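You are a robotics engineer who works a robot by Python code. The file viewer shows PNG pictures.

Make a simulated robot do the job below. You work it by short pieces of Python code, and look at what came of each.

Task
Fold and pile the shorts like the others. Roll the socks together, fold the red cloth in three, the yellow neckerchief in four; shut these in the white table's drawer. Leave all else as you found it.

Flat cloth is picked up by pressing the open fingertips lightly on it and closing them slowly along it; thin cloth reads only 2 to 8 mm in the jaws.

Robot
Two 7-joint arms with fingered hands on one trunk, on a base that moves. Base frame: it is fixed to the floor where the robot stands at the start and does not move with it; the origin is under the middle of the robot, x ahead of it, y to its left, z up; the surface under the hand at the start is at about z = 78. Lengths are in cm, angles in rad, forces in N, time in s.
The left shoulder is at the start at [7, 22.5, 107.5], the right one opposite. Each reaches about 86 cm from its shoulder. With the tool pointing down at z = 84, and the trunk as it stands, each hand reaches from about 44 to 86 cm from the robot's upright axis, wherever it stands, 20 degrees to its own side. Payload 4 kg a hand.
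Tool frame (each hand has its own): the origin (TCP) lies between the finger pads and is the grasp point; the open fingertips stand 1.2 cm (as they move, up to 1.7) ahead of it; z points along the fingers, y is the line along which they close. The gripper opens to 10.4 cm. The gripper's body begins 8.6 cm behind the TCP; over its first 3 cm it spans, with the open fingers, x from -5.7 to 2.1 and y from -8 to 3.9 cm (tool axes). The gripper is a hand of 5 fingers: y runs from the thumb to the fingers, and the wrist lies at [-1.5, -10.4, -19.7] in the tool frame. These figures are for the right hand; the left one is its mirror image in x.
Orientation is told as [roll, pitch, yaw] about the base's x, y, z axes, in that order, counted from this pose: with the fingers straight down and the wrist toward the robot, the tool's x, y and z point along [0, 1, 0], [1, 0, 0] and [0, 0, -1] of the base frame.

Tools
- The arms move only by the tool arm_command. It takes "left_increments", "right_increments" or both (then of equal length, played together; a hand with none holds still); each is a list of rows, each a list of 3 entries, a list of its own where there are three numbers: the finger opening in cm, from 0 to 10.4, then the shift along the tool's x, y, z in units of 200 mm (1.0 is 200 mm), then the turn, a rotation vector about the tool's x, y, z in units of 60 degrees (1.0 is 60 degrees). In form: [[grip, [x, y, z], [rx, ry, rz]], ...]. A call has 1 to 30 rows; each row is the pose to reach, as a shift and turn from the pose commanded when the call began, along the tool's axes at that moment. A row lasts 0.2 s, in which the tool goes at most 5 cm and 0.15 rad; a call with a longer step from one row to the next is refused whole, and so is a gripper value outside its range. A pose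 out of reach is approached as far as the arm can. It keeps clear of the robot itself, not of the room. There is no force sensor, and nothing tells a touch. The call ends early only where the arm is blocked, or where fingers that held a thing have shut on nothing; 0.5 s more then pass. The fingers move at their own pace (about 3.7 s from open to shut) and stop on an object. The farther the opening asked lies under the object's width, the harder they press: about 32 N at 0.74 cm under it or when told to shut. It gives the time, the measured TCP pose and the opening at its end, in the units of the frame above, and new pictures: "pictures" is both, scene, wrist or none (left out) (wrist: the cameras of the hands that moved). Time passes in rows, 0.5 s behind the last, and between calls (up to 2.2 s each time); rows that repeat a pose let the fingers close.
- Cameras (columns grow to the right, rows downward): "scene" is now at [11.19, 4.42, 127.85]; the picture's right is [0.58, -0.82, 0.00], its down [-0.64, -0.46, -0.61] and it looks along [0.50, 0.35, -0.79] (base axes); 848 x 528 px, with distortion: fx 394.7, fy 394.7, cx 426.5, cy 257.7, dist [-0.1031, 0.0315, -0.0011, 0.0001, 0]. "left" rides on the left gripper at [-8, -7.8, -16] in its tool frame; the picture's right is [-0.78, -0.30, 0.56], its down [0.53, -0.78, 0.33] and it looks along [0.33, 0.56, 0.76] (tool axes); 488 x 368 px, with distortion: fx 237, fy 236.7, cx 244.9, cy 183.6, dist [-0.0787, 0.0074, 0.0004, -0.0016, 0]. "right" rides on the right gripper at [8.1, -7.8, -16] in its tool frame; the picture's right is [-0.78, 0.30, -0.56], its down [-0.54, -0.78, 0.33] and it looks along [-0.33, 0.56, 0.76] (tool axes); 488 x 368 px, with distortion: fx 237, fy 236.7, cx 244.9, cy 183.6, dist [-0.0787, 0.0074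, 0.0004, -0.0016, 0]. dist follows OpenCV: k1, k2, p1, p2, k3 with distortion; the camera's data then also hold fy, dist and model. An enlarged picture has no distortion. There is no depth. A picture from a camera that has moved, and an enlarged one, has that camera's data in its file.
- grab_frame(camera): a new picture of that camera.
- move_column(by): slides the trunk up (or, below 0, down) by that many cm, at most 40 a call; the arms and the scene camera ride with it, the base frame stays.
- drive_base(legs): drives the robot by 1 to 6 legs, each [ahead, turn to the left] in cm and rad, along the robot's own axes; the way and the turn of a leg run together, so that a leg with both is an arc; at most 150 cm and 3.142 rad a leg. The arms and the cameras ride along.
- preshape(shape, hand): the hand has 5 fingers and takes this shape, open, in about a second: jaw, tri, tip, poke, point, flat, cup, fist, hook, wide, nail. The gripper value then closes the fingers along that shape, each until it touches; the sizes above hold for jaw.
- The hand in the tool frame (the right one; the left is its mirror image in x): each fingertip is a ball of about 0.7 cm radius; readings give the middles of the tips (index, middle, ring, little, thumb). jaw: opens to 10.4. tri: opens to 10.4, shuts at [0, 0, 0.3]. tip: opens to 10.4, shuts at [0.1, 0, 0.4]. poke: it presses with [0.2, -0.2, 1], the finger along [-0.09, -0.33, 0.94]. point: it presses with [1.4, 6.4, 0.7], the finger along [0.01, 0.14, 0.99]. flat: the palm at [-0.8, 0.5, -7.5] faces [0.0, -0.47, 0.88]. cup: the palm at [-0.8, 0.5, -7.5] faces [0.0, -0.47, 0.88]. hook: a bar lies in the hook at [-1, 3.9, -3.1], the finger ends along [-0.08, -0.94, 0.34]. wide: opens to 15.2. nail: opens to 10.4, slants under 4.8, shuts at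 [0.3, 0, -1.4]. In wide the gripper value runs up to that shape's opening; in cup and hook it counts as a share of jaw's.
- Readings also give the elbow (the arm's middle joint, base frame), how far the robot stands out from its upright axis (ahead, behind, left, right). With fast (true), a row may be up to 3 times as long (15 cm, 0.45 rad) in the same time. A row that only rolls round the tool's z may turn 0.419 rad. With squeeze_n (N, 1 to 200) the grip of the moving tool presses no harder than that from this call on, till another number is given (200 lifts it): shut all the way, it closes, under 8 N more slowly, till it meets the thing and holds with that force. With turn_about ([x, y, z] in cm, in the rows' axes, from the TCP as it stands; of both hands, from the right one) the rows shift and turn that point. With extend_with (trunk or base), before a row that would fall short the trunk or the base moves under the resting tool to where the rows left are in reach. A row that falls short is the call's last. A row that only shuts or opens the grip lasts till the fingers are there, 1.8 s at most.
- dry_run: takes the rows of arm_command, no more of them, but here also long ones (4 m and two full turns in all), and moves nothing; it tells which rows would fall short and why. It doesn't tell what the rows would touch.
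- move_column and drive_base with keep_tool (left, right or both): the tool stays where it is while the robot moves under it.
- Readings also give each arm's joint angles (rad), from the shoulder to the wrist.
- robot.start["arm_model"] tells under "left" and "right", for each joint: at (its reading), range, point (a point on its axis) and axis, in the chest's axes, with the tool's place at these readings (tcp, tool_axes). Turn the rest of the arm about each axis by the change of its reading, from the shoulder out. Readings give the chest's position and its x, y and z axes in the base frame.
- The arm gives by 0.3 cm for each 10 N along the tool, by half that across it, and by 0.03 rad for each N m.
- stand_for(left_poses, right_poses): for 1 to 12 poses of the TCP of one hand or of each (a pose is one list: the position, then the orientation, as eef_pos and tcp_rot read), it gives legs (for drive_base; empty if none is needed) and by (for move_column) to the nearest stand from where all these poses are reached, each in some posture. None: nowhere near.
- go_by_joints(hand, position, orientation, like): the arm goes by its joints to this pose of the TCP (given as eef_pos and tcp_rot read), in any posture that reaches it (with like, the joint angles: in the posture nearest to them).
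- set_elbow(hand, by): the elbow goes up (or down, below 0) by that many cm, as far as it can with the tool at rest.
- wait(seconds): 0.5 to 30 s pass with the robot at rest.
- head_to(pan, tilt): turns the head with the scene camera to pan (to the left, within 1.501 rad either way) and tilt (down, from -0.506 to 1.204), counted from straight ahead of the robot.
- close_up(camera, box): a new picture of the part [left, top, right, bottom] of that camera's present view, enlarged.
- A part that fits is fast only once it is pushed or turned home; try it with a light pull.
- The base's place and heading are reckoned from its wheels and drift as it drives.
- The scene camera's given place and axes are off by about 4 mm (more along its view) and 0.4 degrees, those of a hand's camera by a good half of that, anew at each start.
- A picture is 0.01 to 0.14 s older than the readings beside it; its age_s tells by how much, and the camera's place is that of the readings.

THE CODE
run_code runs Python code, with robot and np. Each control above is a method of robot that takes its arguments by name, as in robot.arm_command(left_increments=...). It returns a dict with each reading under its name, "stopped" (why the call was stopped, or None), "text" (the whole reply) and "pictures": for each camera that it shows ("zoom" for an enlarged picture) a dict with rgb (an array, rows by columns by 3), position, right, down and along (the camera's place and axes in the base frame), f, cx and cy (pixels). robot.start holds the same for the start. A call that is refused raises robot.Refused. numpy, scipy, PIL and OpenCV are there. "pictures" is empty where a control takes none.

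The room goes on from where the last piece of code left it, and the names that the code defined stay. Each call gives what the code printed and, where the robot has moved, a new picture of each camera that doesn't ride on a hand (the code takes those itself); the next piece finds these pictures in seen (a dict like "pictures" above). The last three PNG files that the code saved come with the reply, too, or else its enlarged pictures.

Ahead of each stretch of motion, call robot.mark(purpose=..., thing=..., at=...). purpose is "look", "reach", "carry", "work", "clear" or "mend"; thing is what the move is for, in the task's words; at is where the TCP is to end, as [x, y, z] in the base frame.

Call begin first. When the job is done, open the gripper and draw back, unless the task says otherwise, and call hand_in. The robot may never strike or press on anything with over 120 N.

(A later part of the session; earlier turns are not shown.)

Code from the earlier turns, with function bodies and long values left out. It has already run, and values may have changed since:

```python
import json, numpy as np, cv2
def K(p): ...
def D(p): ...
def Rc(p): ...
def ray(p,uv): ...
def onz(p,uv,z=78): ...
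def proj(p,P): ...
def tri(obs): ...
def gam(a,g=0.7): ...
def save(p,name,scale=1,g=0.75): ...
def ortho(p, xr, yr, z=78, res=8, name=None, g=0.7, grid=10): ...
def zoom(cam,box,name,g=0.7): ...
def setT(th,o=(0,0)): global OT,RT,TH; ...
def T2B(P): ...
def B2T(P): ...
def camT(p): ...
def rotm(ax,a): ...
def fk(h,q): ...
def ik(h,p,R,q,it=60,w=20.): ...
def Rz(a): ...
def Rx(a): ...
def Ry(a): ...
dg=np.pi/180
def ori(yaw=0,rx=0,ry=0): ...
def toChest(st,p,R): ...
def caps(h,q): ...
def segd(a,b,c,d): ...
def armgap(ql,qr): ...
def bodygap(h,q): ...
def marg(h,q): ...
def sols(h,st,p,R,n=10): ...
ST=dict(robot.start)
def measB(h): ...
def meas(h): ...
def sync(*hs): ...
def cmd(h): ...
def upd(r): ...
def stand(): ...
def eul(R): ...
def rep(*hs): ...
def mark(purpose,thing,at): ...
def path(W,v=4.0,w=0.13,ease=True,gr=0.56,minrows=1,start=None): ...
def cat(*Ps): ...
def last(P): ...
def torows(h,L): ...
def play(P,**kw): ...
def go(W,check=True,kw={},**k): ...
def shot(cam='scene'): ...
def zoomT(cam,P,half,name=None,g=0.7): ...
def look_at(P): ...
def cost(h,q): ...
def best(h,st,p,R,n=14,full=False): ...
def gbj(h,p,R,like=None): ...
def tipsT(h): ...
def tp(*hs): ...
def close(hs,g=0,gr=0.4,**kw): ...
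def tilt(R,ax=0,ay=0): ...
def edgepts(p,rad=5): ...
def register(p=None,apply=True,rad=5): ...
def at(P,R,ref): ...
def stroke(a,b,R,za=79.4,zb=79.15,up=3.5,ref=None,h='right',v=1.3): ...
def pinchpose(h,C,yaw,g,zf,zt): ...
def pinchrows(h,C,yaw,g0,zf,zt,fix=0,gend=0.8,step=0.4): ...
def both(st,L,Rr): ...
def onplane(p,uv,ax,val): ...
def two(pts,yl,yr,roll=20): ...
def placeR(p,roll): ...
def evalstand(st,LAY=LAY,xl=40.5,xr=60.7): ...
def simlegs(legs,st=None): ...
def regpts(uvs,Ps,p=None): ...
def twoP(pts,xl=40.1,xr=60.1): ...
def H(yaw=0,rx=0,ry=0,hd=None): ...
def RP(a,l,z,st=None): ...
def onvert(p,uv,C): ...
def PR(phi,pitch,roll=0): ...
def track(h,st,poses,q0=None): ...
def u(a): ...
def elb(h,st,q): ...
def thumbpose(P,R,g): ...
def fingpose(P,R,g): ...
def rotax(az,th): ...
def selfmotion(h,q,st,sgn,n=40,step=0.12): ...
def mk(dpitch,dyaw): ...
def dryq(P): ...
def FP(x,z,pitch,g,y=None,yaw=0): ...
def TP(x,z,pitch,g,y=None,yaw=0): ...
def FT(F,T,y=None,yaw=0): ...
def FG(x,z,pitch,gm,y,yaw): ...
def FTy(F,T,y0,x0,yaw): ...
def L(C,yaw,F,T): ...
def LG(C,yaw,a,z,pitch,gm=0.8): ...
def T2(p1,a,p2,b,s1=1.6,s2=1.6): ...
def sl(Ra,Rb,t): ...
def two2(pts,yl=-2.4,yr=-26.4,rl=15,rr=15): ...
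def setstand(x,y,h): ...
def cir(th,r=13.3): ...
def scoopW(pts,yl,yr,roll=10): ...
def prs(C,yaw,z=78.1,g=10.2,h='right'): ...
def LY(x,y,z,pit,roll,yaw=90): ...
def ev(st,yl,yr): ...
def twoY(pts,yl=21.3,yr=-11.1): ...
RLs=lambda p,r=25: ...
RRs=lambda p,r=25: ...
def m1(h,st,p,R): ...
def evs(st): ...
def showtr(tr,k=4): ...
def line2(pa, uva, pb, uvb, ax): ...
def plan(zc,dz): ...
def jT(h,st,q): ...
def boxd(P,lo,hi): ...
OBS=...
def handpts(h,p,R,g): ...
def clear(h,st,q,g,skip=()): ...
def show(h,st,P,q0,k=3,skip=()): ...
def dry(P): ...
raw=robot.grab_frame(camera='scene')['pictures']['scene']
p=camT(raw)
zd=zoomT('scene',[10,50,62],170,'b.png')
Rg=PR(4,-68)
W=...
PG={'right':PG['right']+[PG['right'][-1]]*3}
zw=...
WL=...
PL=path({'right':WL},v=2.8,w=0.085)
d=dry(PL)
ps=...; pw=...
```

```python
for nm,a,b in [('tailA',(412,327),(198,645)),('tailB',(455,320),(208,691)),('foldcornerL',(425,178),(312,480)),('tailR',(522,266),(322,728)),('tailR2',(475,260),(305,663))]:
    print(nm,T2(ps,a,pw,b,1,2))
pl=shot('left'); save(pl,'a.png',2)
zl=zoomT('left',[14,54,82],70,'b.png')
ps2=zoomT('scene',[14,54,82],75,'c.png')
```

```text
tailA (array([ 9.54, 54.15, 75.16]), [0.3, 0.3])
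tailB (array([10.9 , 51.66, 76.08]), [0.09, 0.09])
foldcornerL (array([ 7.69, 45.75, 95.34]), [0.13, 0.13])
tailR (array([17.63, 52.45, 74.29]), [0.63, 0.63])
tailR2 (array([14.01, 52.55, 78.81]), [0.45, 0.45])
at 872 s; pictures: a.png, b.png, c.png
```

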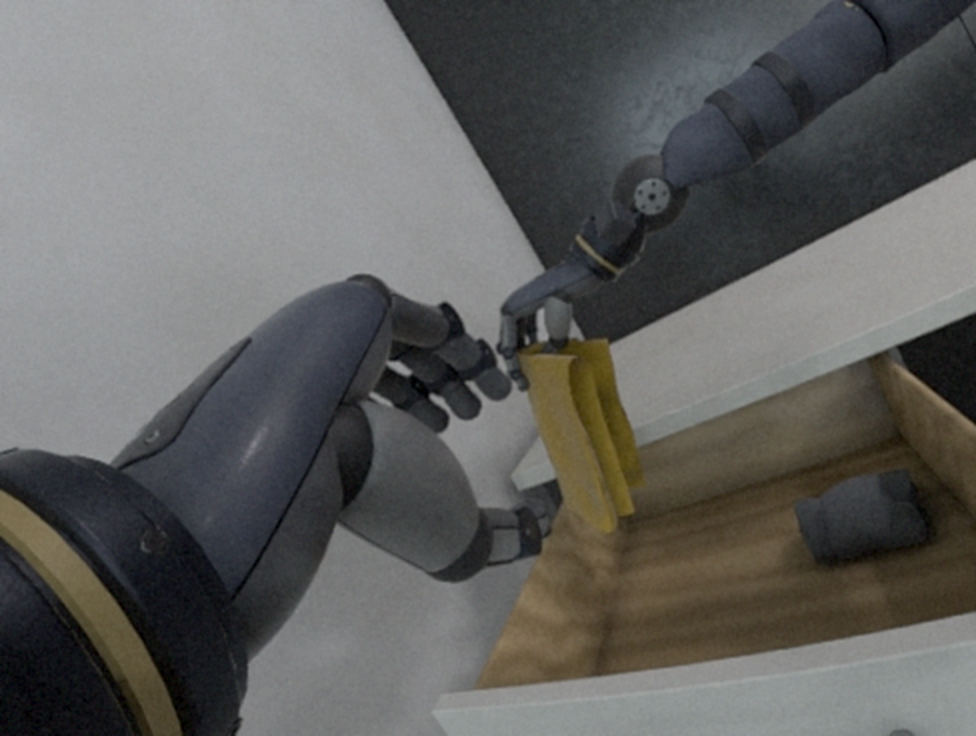

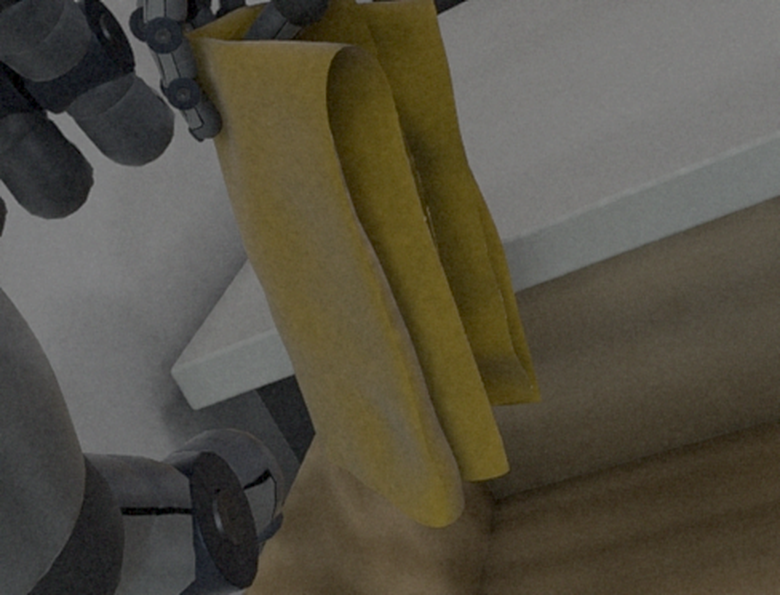

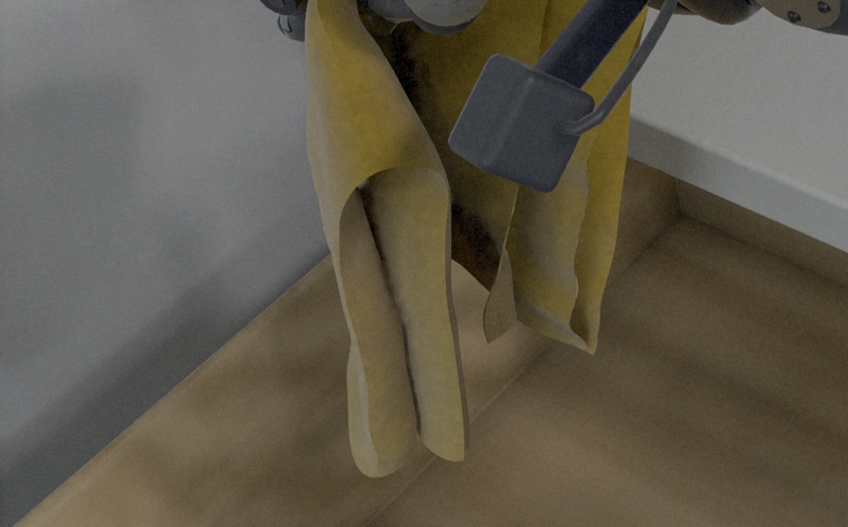

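```python
st=stand(); q=np.array(ST['right_joint angles']); ql=np.array(ST['left_joint angles'])
print('max wrist',max(np.linalg.norm(np.diff(fk('right',[0,0,0,a,0,0,0])[2][[1,5]],axis=0)) for a in np.linspace(0.04,0.6,8)), {k:ST[k] for k in ST if 'stand' in k or 'out' in k or 'extent' in k})
for hd in (60,66,72):
    s2=(st[0],st[1],hd,99.5); print('heading',hd,'left',jT('left',s2,ql)[0][[3,5]].round(0).tolist(),jT('left',s2,ql)[1].round(0))
    S0=([17.5,46,78],PR(88,3),0)
    q0,e=ik('right',*toChest(s2,*S0[:2]),[1.0,0.6,-1.5,1.3,1.0,-0.8,0.5])
    P2=path({'right':[([18,50,71],PR(88,6),0),([19,54,65.5],PR(88,8),0),([19.3,57,62.2],PR(88,8),0)]},start={'right':S0},v=3)
    show('right',s2,P2['right'],q0,3)
```

```text
max wrist 64.12021752762895 {'stands out': [76.0, 27.0, 62.0, 35.0], "left joints allow a turn about the tool's z of": [3.316, -0.175], "right joints allow a turn about the tool's z of": [0.0, 0.0]}
heading 60 left [[-73.0, 36.0, 105.0], [-50.0, 38.0, 83.0]] [-30.  46.  80.]
0 [18. 46. 77.] [1.39, 0.73, -1.36, 1.48, 1.27, -1.08, 0.28] e 0.0 elb [23.  6. 95.] body 36.2 ('top', 3, 3.6)
3 [18. 50. 71.] [1.33, 0.57, -1.39, 1.22, 1.27, -1.01, 0.17] e 0.0 elb [21. 11. 93.] body 34.4 ('top', 8, 2.5)
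6 [19. 55. 64.] [1.27, 0.3, -1.38, 0.71, 1.36, -0.92, -0.1] e 0.0 elb [15. 17. 90.] body 30.6 ('top', 11, 1.0)
8 [19. 57. 62.] [1.27, 0.13, -1.33, 0.38, 1.42, -0.88, -0.31] e 0.0 elb [10. 21. 90.] body 28.0 ('top', 11, 0.9)
heading 66 left [[-76.0, 31.0, 105.0], [-54.0, 36.0, 83.0]] [-35.  46.  80.]
0 [18. 46. 77.] [1.37, 0.9, -1.34, 1.59, 1.27, -1.08, 0.33] e 0.0 elb [25.  7. 96.] body 37.4 ('top', 3, 3.6)
3 [18. 50. 71.] [1.3, 0.75, -1.39, 1.35, 1.26, -1.0, 0.24] e 0.0 elb [22. 11. 93.] body 36.2 ('top', 8, 2.5)
6 [19. 55. 64.] [1.25, 0.51, -1.39, 0.92, 1.32, -0.91, 0.02] e 0.0 elb [18. 17. 90.] body 33.4 ('top', 11, 1.1)
8 [19. 57. 62.] [1.23, 0.4, -1.37, 0.72, 1.36, -0.87, -0.09] e 0.0 elb [15. 19. 90.] body 31.9 ('top', 11, 0.9)
heading 72 left [[-79.0, 26.0, 105.0], [-58.0, 33.0, 83.0]] [-40.  45.  80.]
0 [18. 46. 77.] [1.34, 1.08, -1.33, 1.69, 1.27, -1.07, 0.36] e 0.0 elb [25.  7. 96.] body 38.2 ('top', 3, 3.6)
3 [18. 50. 71.] [1.28, 0.93, -1.38, 1.46, 1.25, -0.99, 0.29] e 0.0 elb [24. 11. 94.] body 37.6 ('top', 8, 2.5)
6 [19. 55. 64.] [1.22, 0.71, -1.39, 1.08, 1.31, -0.9, 0.11] e 0.0 elb [20. 17. 91.] body 35.5 ('top', 11, 1.0)
8 [19. 57. 62.] [1.21, 0.61, -1.38, 0.92, 1.34, -0.86, 0.02] e 0.0 elb [18. 19. 90.] body 34.4 ('top', 11, 0.9)
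at 872 s; pictures: none, as the robot has not moved
```

```python
mark('carry','yellow neckerchief',[18.3,56.5,62.3])
P=path({'right':[([17,53,91],PR(88,2),0)]},v=2,w=0.085); d=dry(P); print(d[:120])
if 'every row' in d:
    play(P); simlegs([[3,16.5*dg]])
    r=upd(robot.drive_base(legs=[[3,16.5*dg]],keep_tool='right')); sync(); print(r['text'][:300])
    raw=robot.grab_frame(camera='scene')['pictures']['scene']; register(camT(raw),rad=3.5,apply=False); rep()
    pw=shot('right'); save(pw,'a.png',2); ps=zoomT('scene',[15,51,80],130,'b.png'); zl=zoomT('left',[15,51,80],70,'c.png')
```

```text
every row is in reach
right fingertips at the last pose, as now bent (base frame): [[15.8, 70.6, 90.6], [17.7, 71.5, 90.
  -> -28.4 2.1 60.3
time_s: 877.8
left_eef_pos: [-25.1, 54.12, 93.95]
left_tcp_rot: [-0.14, -0.902, 0.82]
left_finger_gap: 4.56
left_shape: jaw
left_fingertips: [[-0.57, 2.93, 0.42], [1.09, 2.92, 0.42], [2.73, 3.01, -0.03], [4.26, 3.16, -1.19], [-0.01, -3.12, 0.29]]
left_joint angles: [-0.23, 1.784, -0.651, 2.416, 1.59
reg dX,dY,deg [1.77 1.82] 0.4 {'near': (25, -0.01), 'far': (0, 9.0), 'right': (0, 9.0), 'left': (8, -0.01)}
left at [-27.71  48.31  93.95] yaw,rx,ry [ 20.3  17.3 -50. ] err [0. 0. 0.] 0.0 gap 4.56 q [-0.23, 1.78, -0.65, 2.42, 1.6, 0.81, -0.38]
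right at [17.45 52.56 91.06] yaw,rx,ry [87.7 -1.9  0.2] err [0. 0. 0.] 0.0 gap 0.2 q [1.57, 0.61, -1.65, 1.38, 1.39, -0.91, 0.35]
stand (np.float64(-28.36), np.float64(2.07), np.float64(59.64), np.float64(113.68)) t 877.8
at 878 s; pictures: scene, a.png, b.png, c.png
```

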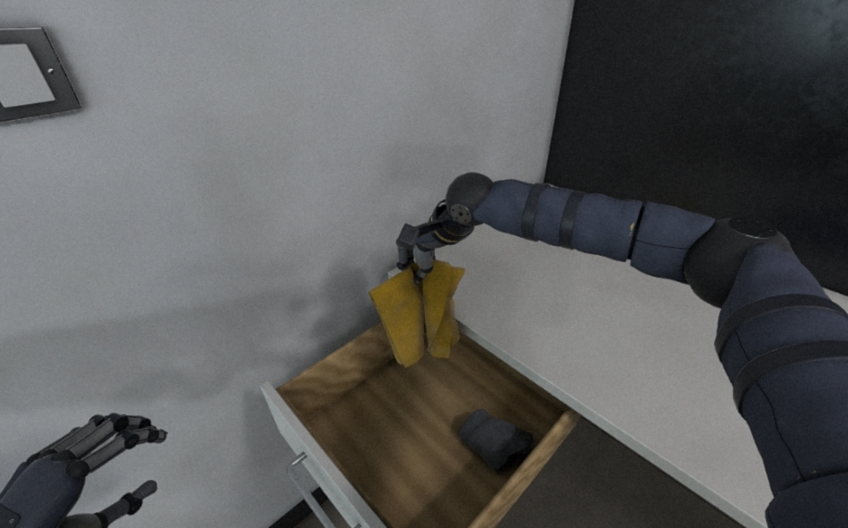

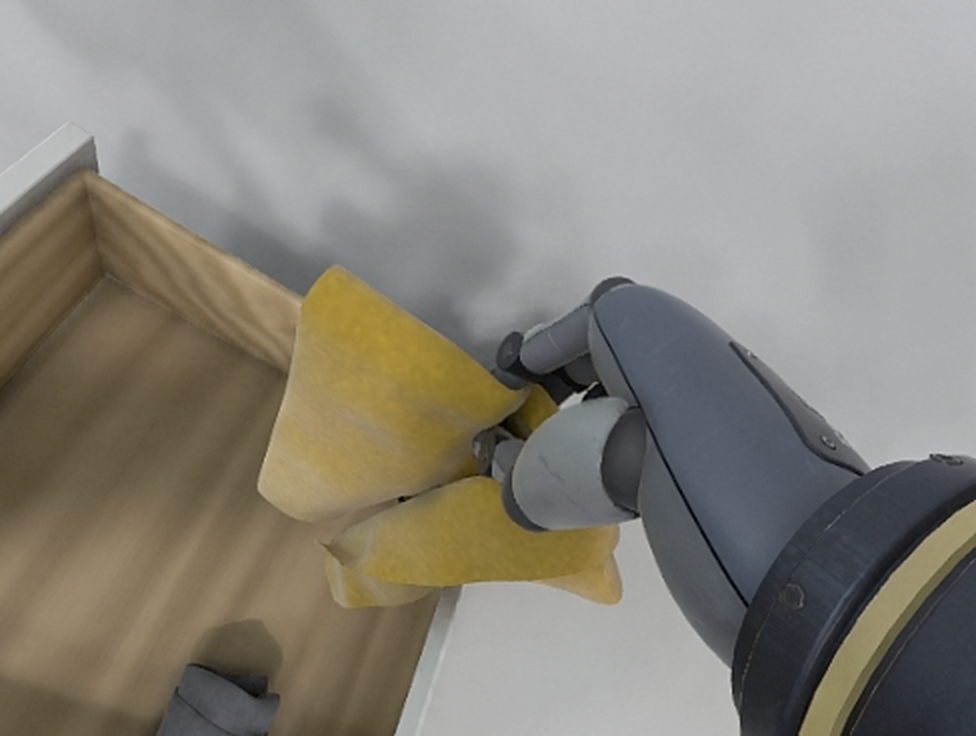

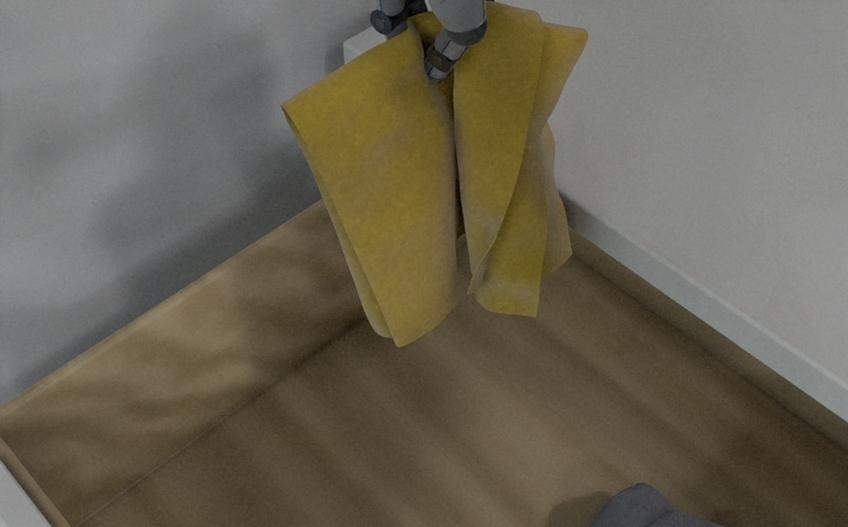

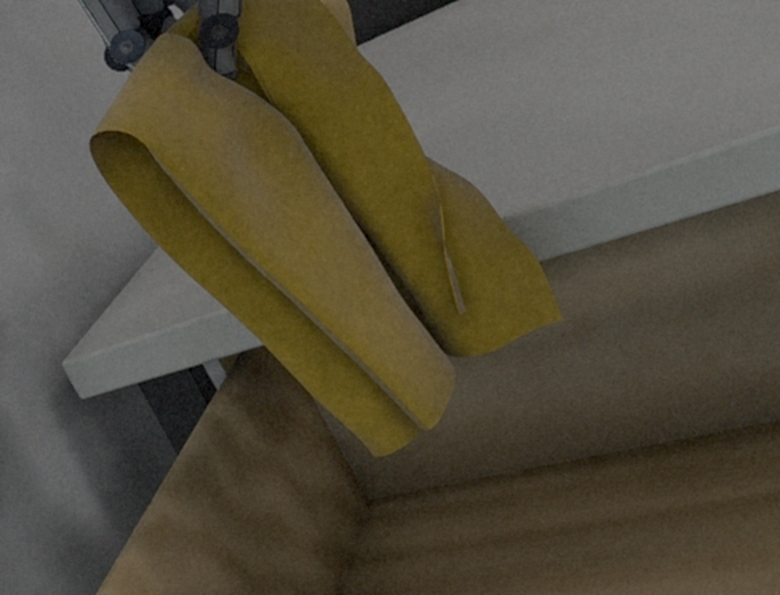

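```python
print('panel corner before',onz(zd,(58,262),75).round(1),' now wrist',onz(pw,np.array((72,123))/2,75).round(1))
sc=camT(raw); print('now scene',onz(sc,(267,382),75).round(1))
for uv in [(462,592),(421,730)]: print('edge wrist',onz(pw,np.array(uv)/2,78).round(1))
for uv in [(570,203),(845,392)]: print('edge scene',onz(ps,uv,78).round(1))
print('inner top corner',onz(pw,np.array((88,176))/2,73).round(1), 'wall top',onz(pw,np.array((300,303))/2,73).round(1))
for zf in (59.5,60,60.5,61): print(zf,'floor corner',onz(pw,np.array((105,273))/2,zf).round(1),onz(pw,np.array((280,368))/2,zf).round(1),'scene junction',onz(ps,(80,522),zf).round(1),onz(ps,(350,325),zf).round(1),'left cam',onz(zl,np.array((368,502))/1.6,zf).round(1),onz(zl,np.array((342,592))/1.6,zf).round(1))
for nm,a,b in [('L tail',(400,346),(428,430)),('L top',(282,105),(92,140)),('R tail',(535,316),(562,320)),('R inner',(470,293),(463,313))]: print(nm,T2(ps,a,zl,b,1,1.6))
print('R top',T2(ps,(587,32),pw,(620,600),1,2))
print('sock',onz(pw,np.array((190,662))/2,65).round(1),onz(pw,np.array((266,678))/2,62).round(1))
```

```text
panel corner before [-9.8 66.5 75. ]  now wrist [-10.6  65.7  75. ]
now scene [-9.2 66.2 75. ]
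edge wrist [25.8 49.  78. ]
edge wrist [25.9 41.  78. ]
edge scene [26.2 49.5 78. ]
edge scene [26.1 29.  78. ]
inner top corner [-8.4 64.  73. ] wall top [ 7.8 64.  73. ]
59.5 floor corner [-8.3 63.6 59.5] [ 9.1 63.8 59.5] scene junction [-4.7 64.4 59.5] [18.8 64.3 59.5] left cam [37.3 64.  59.5] [26.7 63.7 59.5]
60 floor corner [-8.1 63.5 60. ] [ 9.1 63.6 60. ] scene junction [-4.8 64.  60. ] [18.6 64.  60. ] left cam [36.3 63.7 60. ] [25.9 63.4 60. ]
60.5 floor corner [-7.9 63.3 60.5] [ 9.1 63.4 60.5] scene junction [-4.9 63.7 60.5] [18.3 63.7 60.5] left cam [35.3 63.3 60.5] [25.  63.  60.5]
61 floor corner [-7.7 63.1 61. ] [ 9.1 63.2 61. ] scene junction [-5.  63.4 61. ] [18.1 63.3 61. ] left cam [34.3 62.9 61. ] [24.1 62.6 61. ]
L tail (array([12.29, 50.67, 74.78]), [0.03, 0.03])
L top (array([ 9.39, 55.99, 92.44]), [0.13, 0.13])
R tail (array([19.58, 46.16, 75.13]), [0.13, 0.13])
R inner (array([16.31, 48.57, 77.9 ]), [0.15, 0.15])
R top (array([26.62, 49.58, 91.29]), [0.4, 0.4])
sock [13.9 39.1 65. ] [20.1 39.1 62. ]
at 878 s; pictures: none, as the robot has not moved
```

```python
mark('carry','yellow neckerchief',[17.8,58,62])
P=path({'right':[([16,45.7,91],PR(97,2),0)]},v=2,w=0.08); d=dry(P); print(d[:60])
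assert 'every row' in d
play(P); upd(robot.move_column(by=-14)); sync(); rep('right')
W=[([16,47.5,74.3],PR(97,4),0),([16.8,51.5,71],PR(96,6),0),([17.6,55.5,66.5],PR(94,8),0),([17.8,57.8,62.2],PR(92,8),0)]
P=path({'right':W},v=1.8,w=0.08); d=dry(P); print(d[:300])
show('right',stand(),P['right'],ST['right_joint angles'],4)
pw=shot('right'); save(pw,'a.png',2); ps=zoomT('scene',[15,48,66],130,'b.png'); zl=zoomT('left',[15,48,68],90,'c.png')
```

```text
every row is in reach
right fingertips at the last pose, as 
right at [15.97 45.72 77.09] yaw,rx,ry [97.  -1.8 -0.2] err [0. 0. 0.] 0.0 gap 0.2 q [1.57, 0.81, -1.65, 1.66, 1.43, -0.89, 0.24]
stand (np.float64(-28.38), np.float64(2.07), np.float64(59.64), np.float64(99.72)) t 882.4
every row is in reach
right fingertips at the last pose, as now bent (base frame): [[15.5, 75.3, 61.5], [17.4, 76.2, 61.4], [19.1, 75.9, 62.0], [20.5, 76.7, 63.2], [16.7, 75.3, 62.2]]
0 [16. 46. 77.] [1.57, 0.8, -1.66, 1.64, 1.42, -0.89, 0.24] e 0.0 elb [26.  7. 99.] body 35.6 ('top', 3, 5.3)
4 [17. 50. 72.] [1.5, 0.62, -1.68, 1.38, 1.46, -0.87, 0.15] e 0.0 elb [24. 12. 97.] body 35.4 ('top', 6, 4.6)
8 [18. 55. 67.] [1.41, 0.41, -1.67, 1.0, 1.53, -0.85, 0.0] e 0.0 elb [20. 17. 95.] body 32.7 ('top', 11, 2.9)
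12 [18. 58. 62.] [1.32, 0.26, -1.64, 0.72, 1.57, -0.8, -0.12] e 0.0 elb [16. 21. 92.] body 30.2 ('floor', 1, 1.2)
at 883 s; pictures: scene, a.png, b.png, c.png
```

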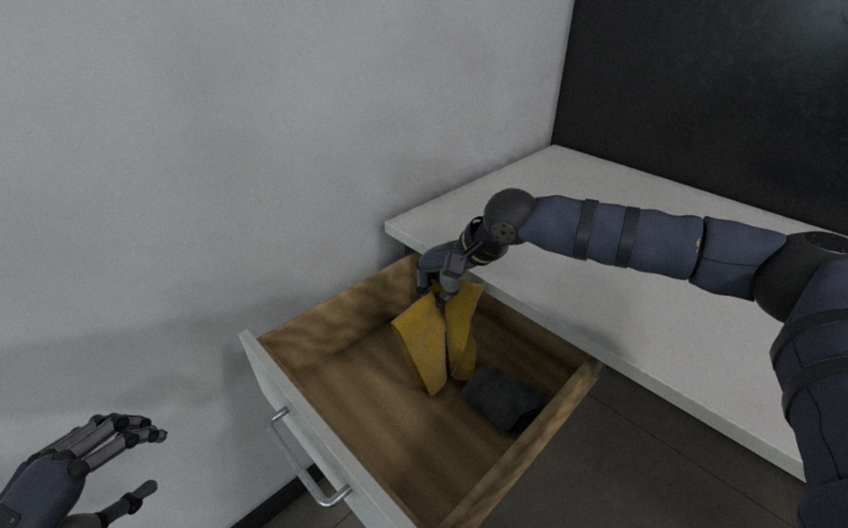

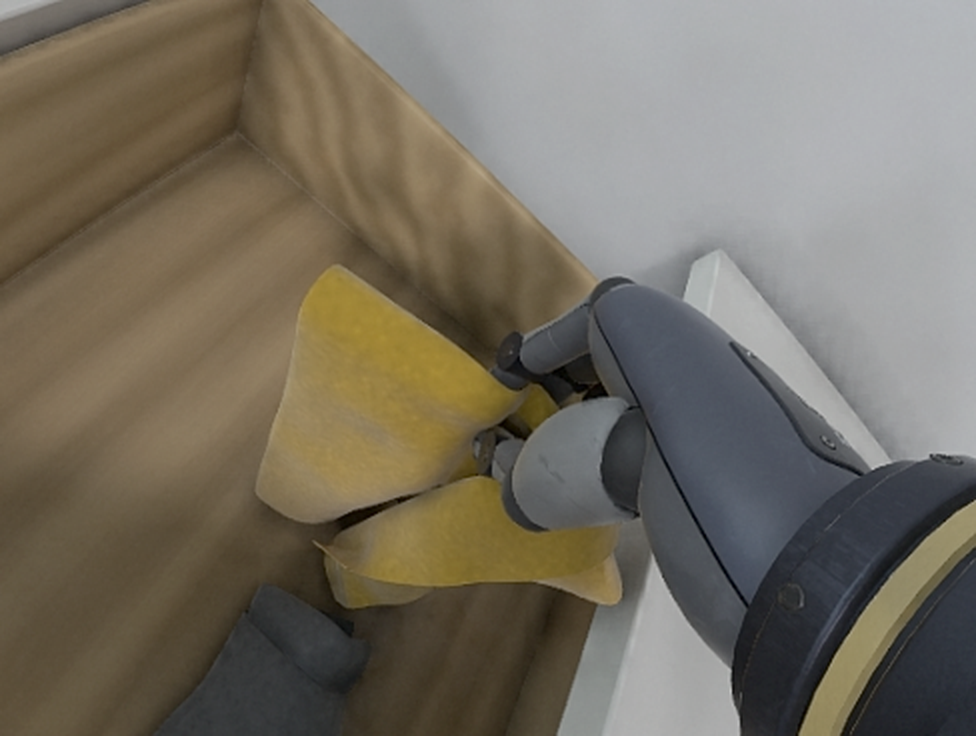

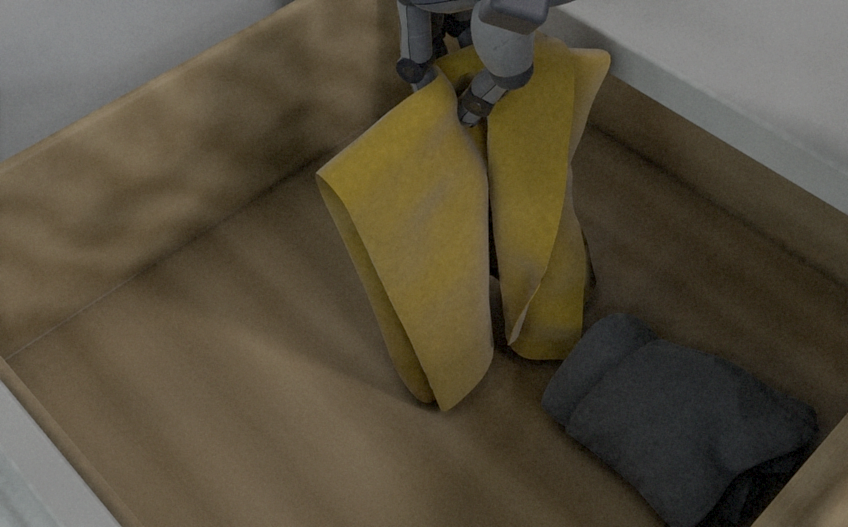

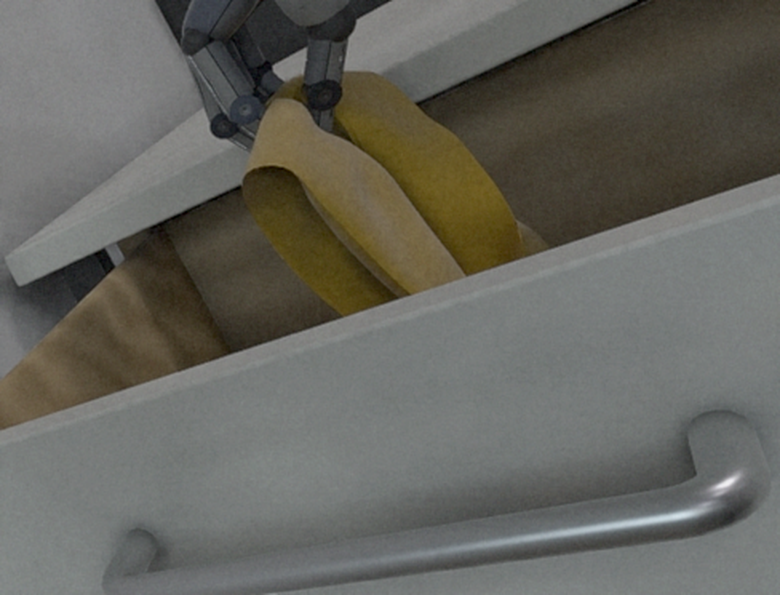

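```python
mark('carry','yellow neckerchief',[17.8,57.8,62.2])
play(P); rep('right')
pw=shot('right'); save(pw,'a.png',2); ps=zoomT('scene',[16,50,61],100,'b.png')
```

```text
right at [17.9  57.75 62.1 ] yaw,rx,ry [92.1 -8.2 -0.3] err [ 0.1  -0.05 -0.1 ] 0.003 gap 0.2 q [1.32, 0.26, -1.63, 0.71, 1.57, -0.8, -0.12]
stand (np.float64(-28.36), np.float64(2.08), np.float64(59.64), np.float64(99.67)) t 886.0
at 886 s; pictures: scene, a.png, b.png
```

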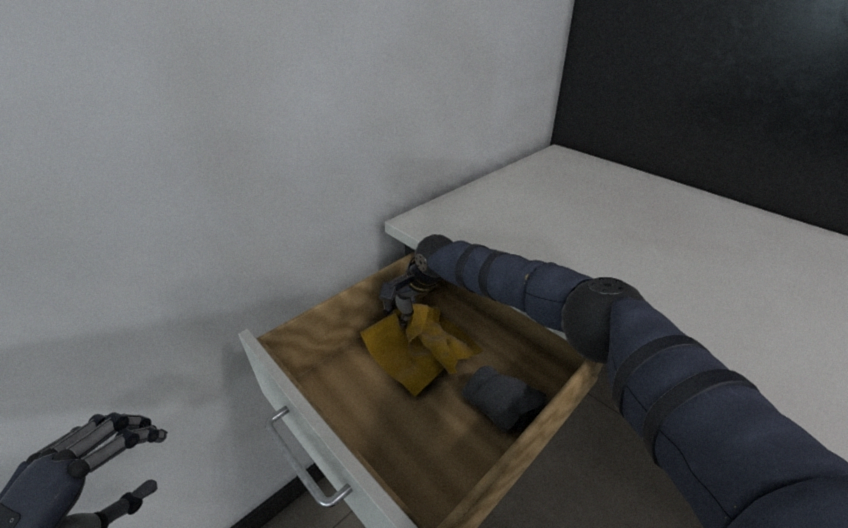

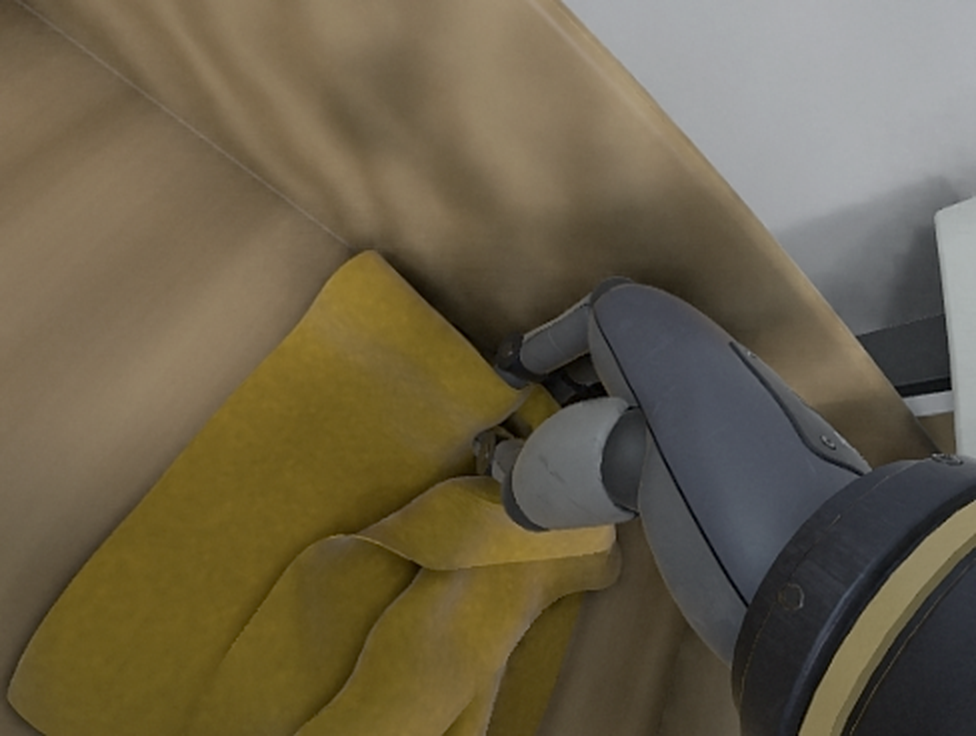

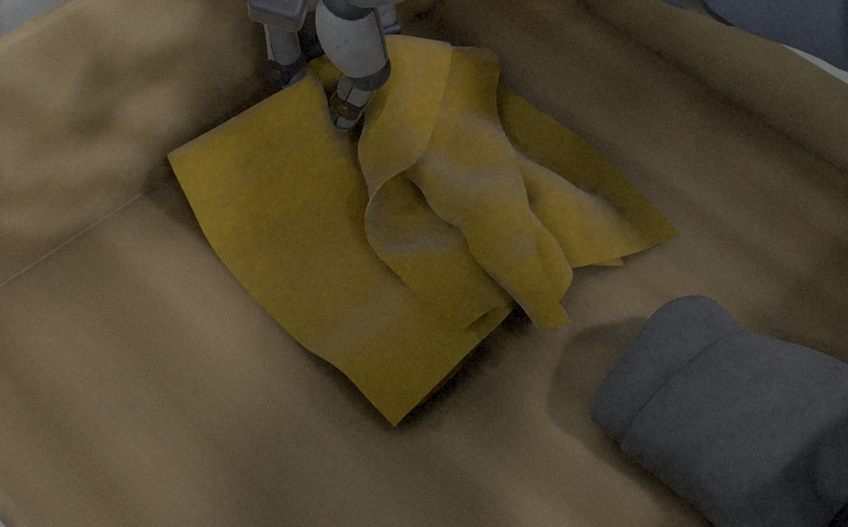

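```python
mark('clear','yellow neckerchief',[15,56,73])
W=[([17.8,57.5,62.4],PR(92,8),2.6),([17.6,57.8,66],PR(92,8),3.4),([15.5,56,73],PR(92,0),3.4)]
P=path({'right':W},v=2,w=0.08,gr=0.45); d=dry(P); print(d[:100]); assert 'every row' in d
play(P); rep('right')
pw=shot('right'); save(pw,'a.png',2); ps=zoomT('scene',[17,52,61],90,'b.png')
ortho(ps,(0,36),(36,66),60.5,22,'c.png',grid=5);
```

```text
every row is in reach
right fingertips at the last pose, as now bent (base frame): [[13.7, 73.1, 72.
right at [15.54 55.96 72.88] yaw,rx,ry [91.9 -0.3 -0.2] err [ 0.04 -0.04 -0.12] 0.007 gap 3.24 q [1.49, 0.5, -1.66, 1.24, 1.4, -0.8, 0.26]
stand (np.float64(-28.36), np.float64(2.08), np.float64(59.65), np.float64(99.68)) t 890.1
at 890 s; pictures: scene, a.png, b.png, c.png
```

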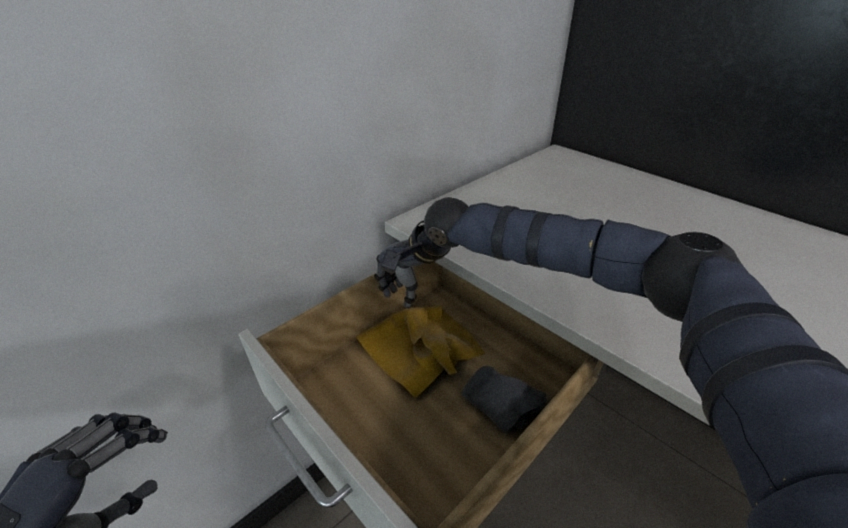

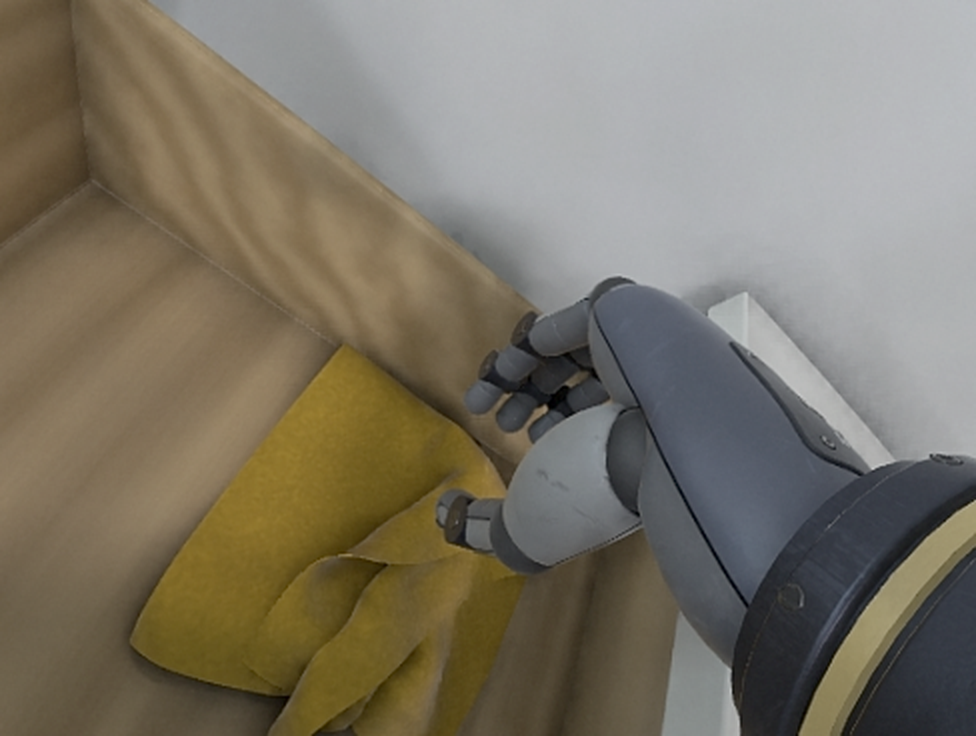

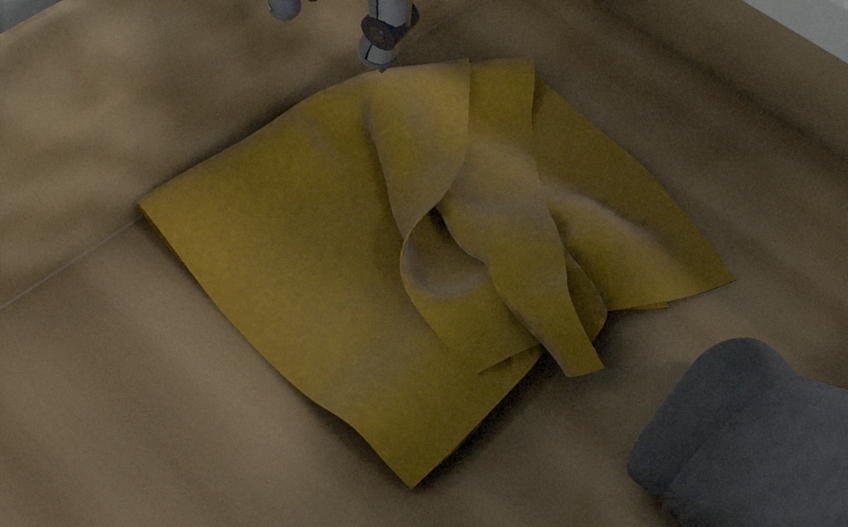

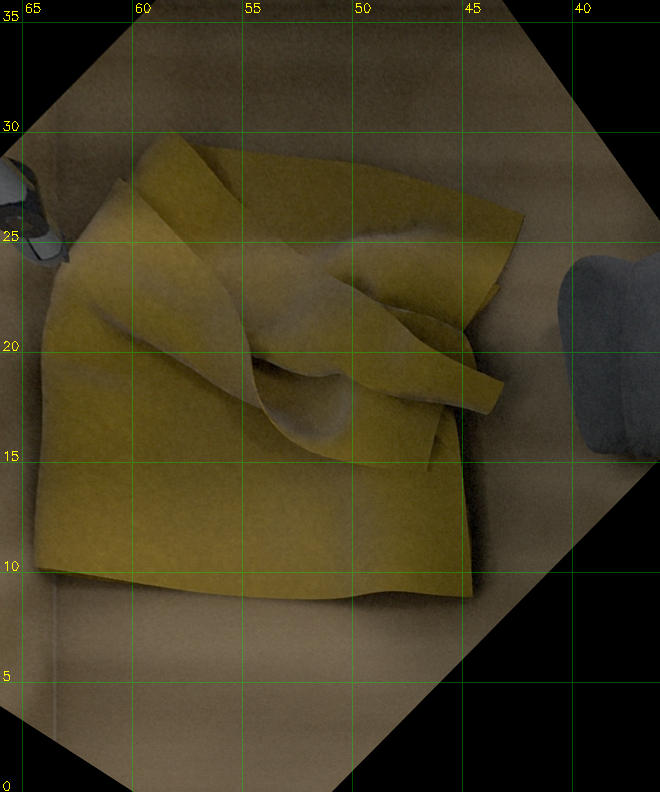

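```python
for nm,a,b in [('L tail',(412,488),(131,642)),('L fold',(138,204),(344,345)),('c4',(478,372),(248,668)),('cross',(436,208),(385,565)),('hem',(402,262),(300,573)),('hem2',(410,237),(340,556))]: print(nm,T2(ps,a,pw,b,1,2))
pw_y1=pw; ps_y1=ps
st=stand(); q=np.array(ST['right_joint angles'])
def spread(xt,y,g,zf,zt,yaw=0):
    d=np.array([np.cos(yaw*dg),np.sin(yaw*dg)]); return pinchpose('right',np.array([xt,y])+d*(g/2+0.75),yaw,g,zf,zt)
for yaw in (0,10,20):
    W=[([14.5,52,72],PR(50,0),2.5),spread(12.6,48.5,1.8,64.5,64.5,yaw),spread(12.6,48.5,1.8,60.2,59.6,yaw),spread(12.6,48.5,10.3,60.0,59.6,yaw),spread(16.6,48.5,10.3,60.0,59.6,yaw)]
    P=path({'right':W},v=3); print(yaw,dry(P)[:200]); show('right',st,P['right'],q,7,skip=('floor',))
z2=zoomT('right',[17,50,61],90,'a.png')
```

```text
L tail (array([ 8.62, 44.43, 60.87]), [0.17, 0.17])
L fold (array([ 9.08, 62.15, 62.89]), [0.09, 0.09])
c4 (array([13.43, 45.48, 62.63]), [0.08, 0.08])
cross (array([16.96, 51.83, 64.48]), [0.28, 0.28])
hem (array([12.91, 49.63, 66.15]), [0.3, 0.3])
hem2 (array([14.55, 51.08, 65.15]), [0.41, 0.41])
0 every row is in reach
right fingertips at the last pose, as now bent (base frame): [[25.6, 68.1, 60.4], [26.2, 66.5, 60.5], [26.6, 64.9, 60.9], [27.0, 63.4, 62.1], [21.1, 66.3, 60.3]]
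0 [15. 56. 73.] [1.5, 0.51, -1.68, 1.27, 1.36, -0.8, 0.33] e 0.0 elb [22. 15. 97.] body 34.2 ('wL', 5, 5.0)
7 [14. 52. 72.] [1.53, 0.49, -1.75, 1.52, 0.89, -1.21, 1.43] e 0.0 elb [22. 16. 98.] body 33.0 ('top', 6, 4.6)
14 [14. 49. 66.] [1.4, 0.29, -1.74, 1.33, 0.89, -1.68, 2.14] e 0.0 elb [17. 20. 94.] body 30.8 ('top', 6, 8.0)
21 [14. 48. 61.] [1.31, 0.18, -1.86, 1.21, 0.75, -1.67, 2.24] e 0.0 elb [14. 22. 91.] body 28.9 ('front', 29, 5.0)
28 [16. 48. 61.] [1.31, 0.24, -1.81, 1.21, 0.8, -1.6, 2.18] e 0.0 elb [16. 21. 91.] body 29.9 ('wL', 13, 5.9)
35 [19. 48. 61.] [1.32, 0.3, -1.79, 1.17, 0.83, -1.52, 2.09] e 0.0 elb [17. 19. 91.] body 30.9 ('top', 7, 5.4)
37 [22. 48. 61.] [1.32, 0.33, -1.79, 1.11, 0.83, -1.46, 2.03] e 0.0 elb [18. 19. 91.] body 31.3 ('top', 7, 3.9)
10 every row is in reach
right fingertips at the last pose, as now bent (base frame): [[25.0, 69.4, 60.4], [25.9, 67.9, 60.5], [26.5, 66.5, 60.9], [27.2, 65.0, 62.1], [20.9, 66.8, 60.3]]
0 [15. 56. 73.] [1.5, 0.51, -1.68, 1.27, 1.36, -0.8, 0.33] e 0.0 elb [22. 15. 97.] body 34.2 ('wL', 5, 4.9)
7 [14. 52. 72.] [1.53, 0.49, -1.75, 1.53, 0.88, -1.22, 1.44] e 0.0 elb [22. 16. 98.] body 33.0 ('top', 6, 4.6)
14 [14. 49. 62.] [1.34, 0.26, -1.85, 1.35, 0.71, -1.6, 2.14] e 0.0 elb [16. 20. 92.] body 29.8 ('front', 29, 6.4)
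21 [15. 49. 61.] [1.32, 0.25, -1.87, 1.31, 0.69, -1.57, 2.14] e 0.0 elb [16. 21. 91.] body 29.7 ('front', 29, 6.1)
28 [16. 49. 61.] [1.33, 0.29, -1.82, 1.26, 0.76, -1.49, 2.05] e 0.0 elb [17. 20. 91.] body 30.7 ('wL', 13, 6.7)
35 [22. 50. 61.] [1.33, 0.36, -1.81, 1.16, 0.79, -1.36, 1.92] e 0.0 elb [19. 18. 92.] body 31.7 ('top', 8, 3.8)
20 every row is in reach
right fingertips at the last pose, as now bent (base frame): [[24.2, 70.6, 60.4], [25.3, 69.3, 60.4], [26.2, 68.0, 60.9], [27.2, 66.7, 62.1], [20.6, 67.4, 60.3]]
0 [15. 56. 73.] [1.5, 0.51, -1.68, 1.27, 1.36, -0.8, 0.33] e 0.0 elb [22. 15. 97.] body 34.2 ('wL', 5, 4.9)
7 [14. 52. 72.] [1.52, 0.49, -1.75, 1.53, 0.88, -1.23, 1.46] e 0.0 elb [22. 16. 98.] body 32.9 ('top', 6, 4.7)
14 [14. 49. 61.] [1.32, 0.3, -1.9, 1.41, 0.58, -1.51, 2.1] e 0.0 elb [17. 20. 91.] body 29.5 ('front', 29, 5.5)
21 [15. 50. 61.] [1.33, 0.31, -1.87, 1.37, 0.64, -1.45, 2.03] e 0.0 elb [17. 19. 91.] body 30.3 ('front', 29, 7.6)
28 [17. 50. 61.] [1.34, 0.34, -1.83, 1.29, 0.73, -1.36, 1.91] e 0.0 elb [18. 19. 92.] body 31.3 ('top', 8, 6.3)
33 [22. 51. 61.] [1.34, 0.39, -1.82, 1.2, 0.76, -1.25, 1.81] e 0.0 elb [19. 17. 92.] body 32.2 ('top', 8, 3.8)
at 890 s; pictures: scene, a.png
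```

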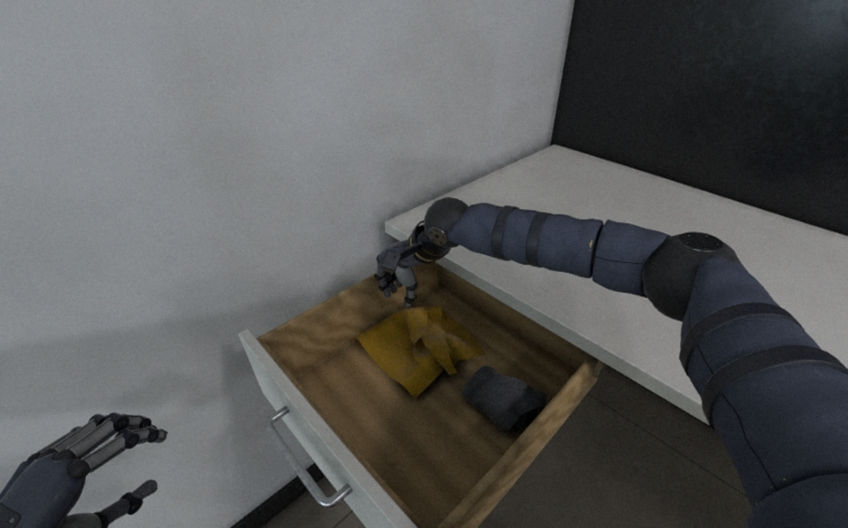

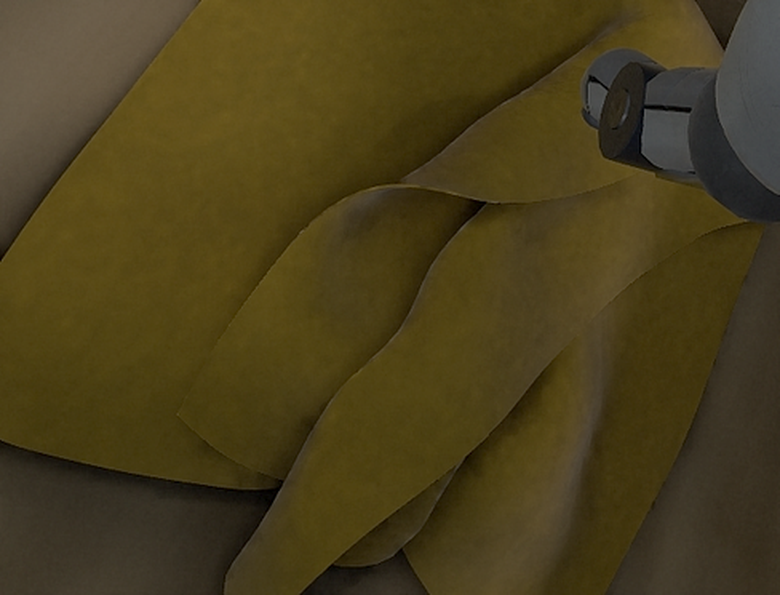

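```python
def handpts(h,p,R,g):
    sx=1 if h=='right' else -1; a=g/2+0.7
    L=[([0.6,a,0.35],.7),([-1.1,a,.4],.7),([-2.8,a,0],.7),([-4.3,a,-1.6],.7),([0,-a-.05,.3],.7),
       ([0.8,3+a*.55,-4],1),([-4.4,3+a*.55,-4.5],1),([1,2.6,-9.5],1.3),([-4.5,2.6,-9.5],1.3),([0,-3-a*.45,-4],1.1),([0,-6,-9],1.6),([-4,-4,-13],2),([-1.5,-5,-14],3.5),([8.1,-7.8,-16],2.6),([8.6,-8.6,-17.5],2.4),([-1.5,-10.4,-19.7],4.6),
       ([0,0.8,-11],1.5),([-3.8,0.8,-11],1.5),([0,-1.3,-12.7],1.7),([-3.5,-1.3,-12.7],1.7)]
    return np.array([p+R@(np.array(v)*[sx,1,1]) for v,r in L]),np.array([r for v,r in L])
def minclear(h,P,skip=('floor',)):
    out=[]
    for i,(p,R,g) in enumerate(P[h]):
        H,r=handpts(h,p,R,g)
        for k,b in OBS.items():
            if k in skip: continue
            d=boxd(H,*b)-r; out.append((round(float(d.min()),1),k,i,int(d.argmin())))
    return min(out)
W1=[([11.5,52,70.5],PR(50,0),4.5),fingpose([11,50,65],PR(8,0),5.5),fingpose([11.5,50,61.7],PR(8,0),5.5)]
W2=[fingpose([20,50.2,61.55],PR(8,-2),5.5),fingpose([28.3,50.8,61.3],PR(8,-6),5)]
W3=[fingpose([26.6,50.8,63.2],PR(8,-15),3),fingpose([22,50.5,66.3],PR(15,-12),2.5),([16,50,71],PR(30,-5),2.5)]
P1=path({'right':W1},v=3,w=0.13);P2=path({'right':W2},v=1.1,start=last(P1));P3=path({'right':W3},v=2.2,start=last(P2))
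P=cat(P1,P2,P3); print([len(p['right']) for p in (P1,P2,P3)],minclear('right',P)); d=dry(P); print(d[:100]); assert 'every row' in d and minclear('right',P)[0]>0.5
mark('mend','yellow neckerchief',W2[-1][0]); play(cat(P1,P2)); rep('right'); pw_e=shot('right'); save(pw_e,'c.png',2); play(P3)
pw=shot('right'); save(pw,'a.png',2); ps=zoomT('scene',[19,52,61],90,'b.png')
```

```text
[17, 18, 11] (0.9, 'top', 39, 8)
every row is in reach
right fingertips at the last pose, as now bent (base frame): [[18.0, 68.8, 70.
right at [25.1  50.26 61.35] yaw,rx,ry [ 8.   0.7 -5.6] err [-0.01 -0.09 -0.03] 0.007 gap 5.07 q [1.33, 0.34, -1.82, 1.06, 0.76, -1.35, 1.91]
stand (np.float64(-28.4), np.float64(2.06), np.float64(59.64), np.float64(99.68)) t 897.9
at 901 s; pictures: scene, c.png, a.png, b.png
```

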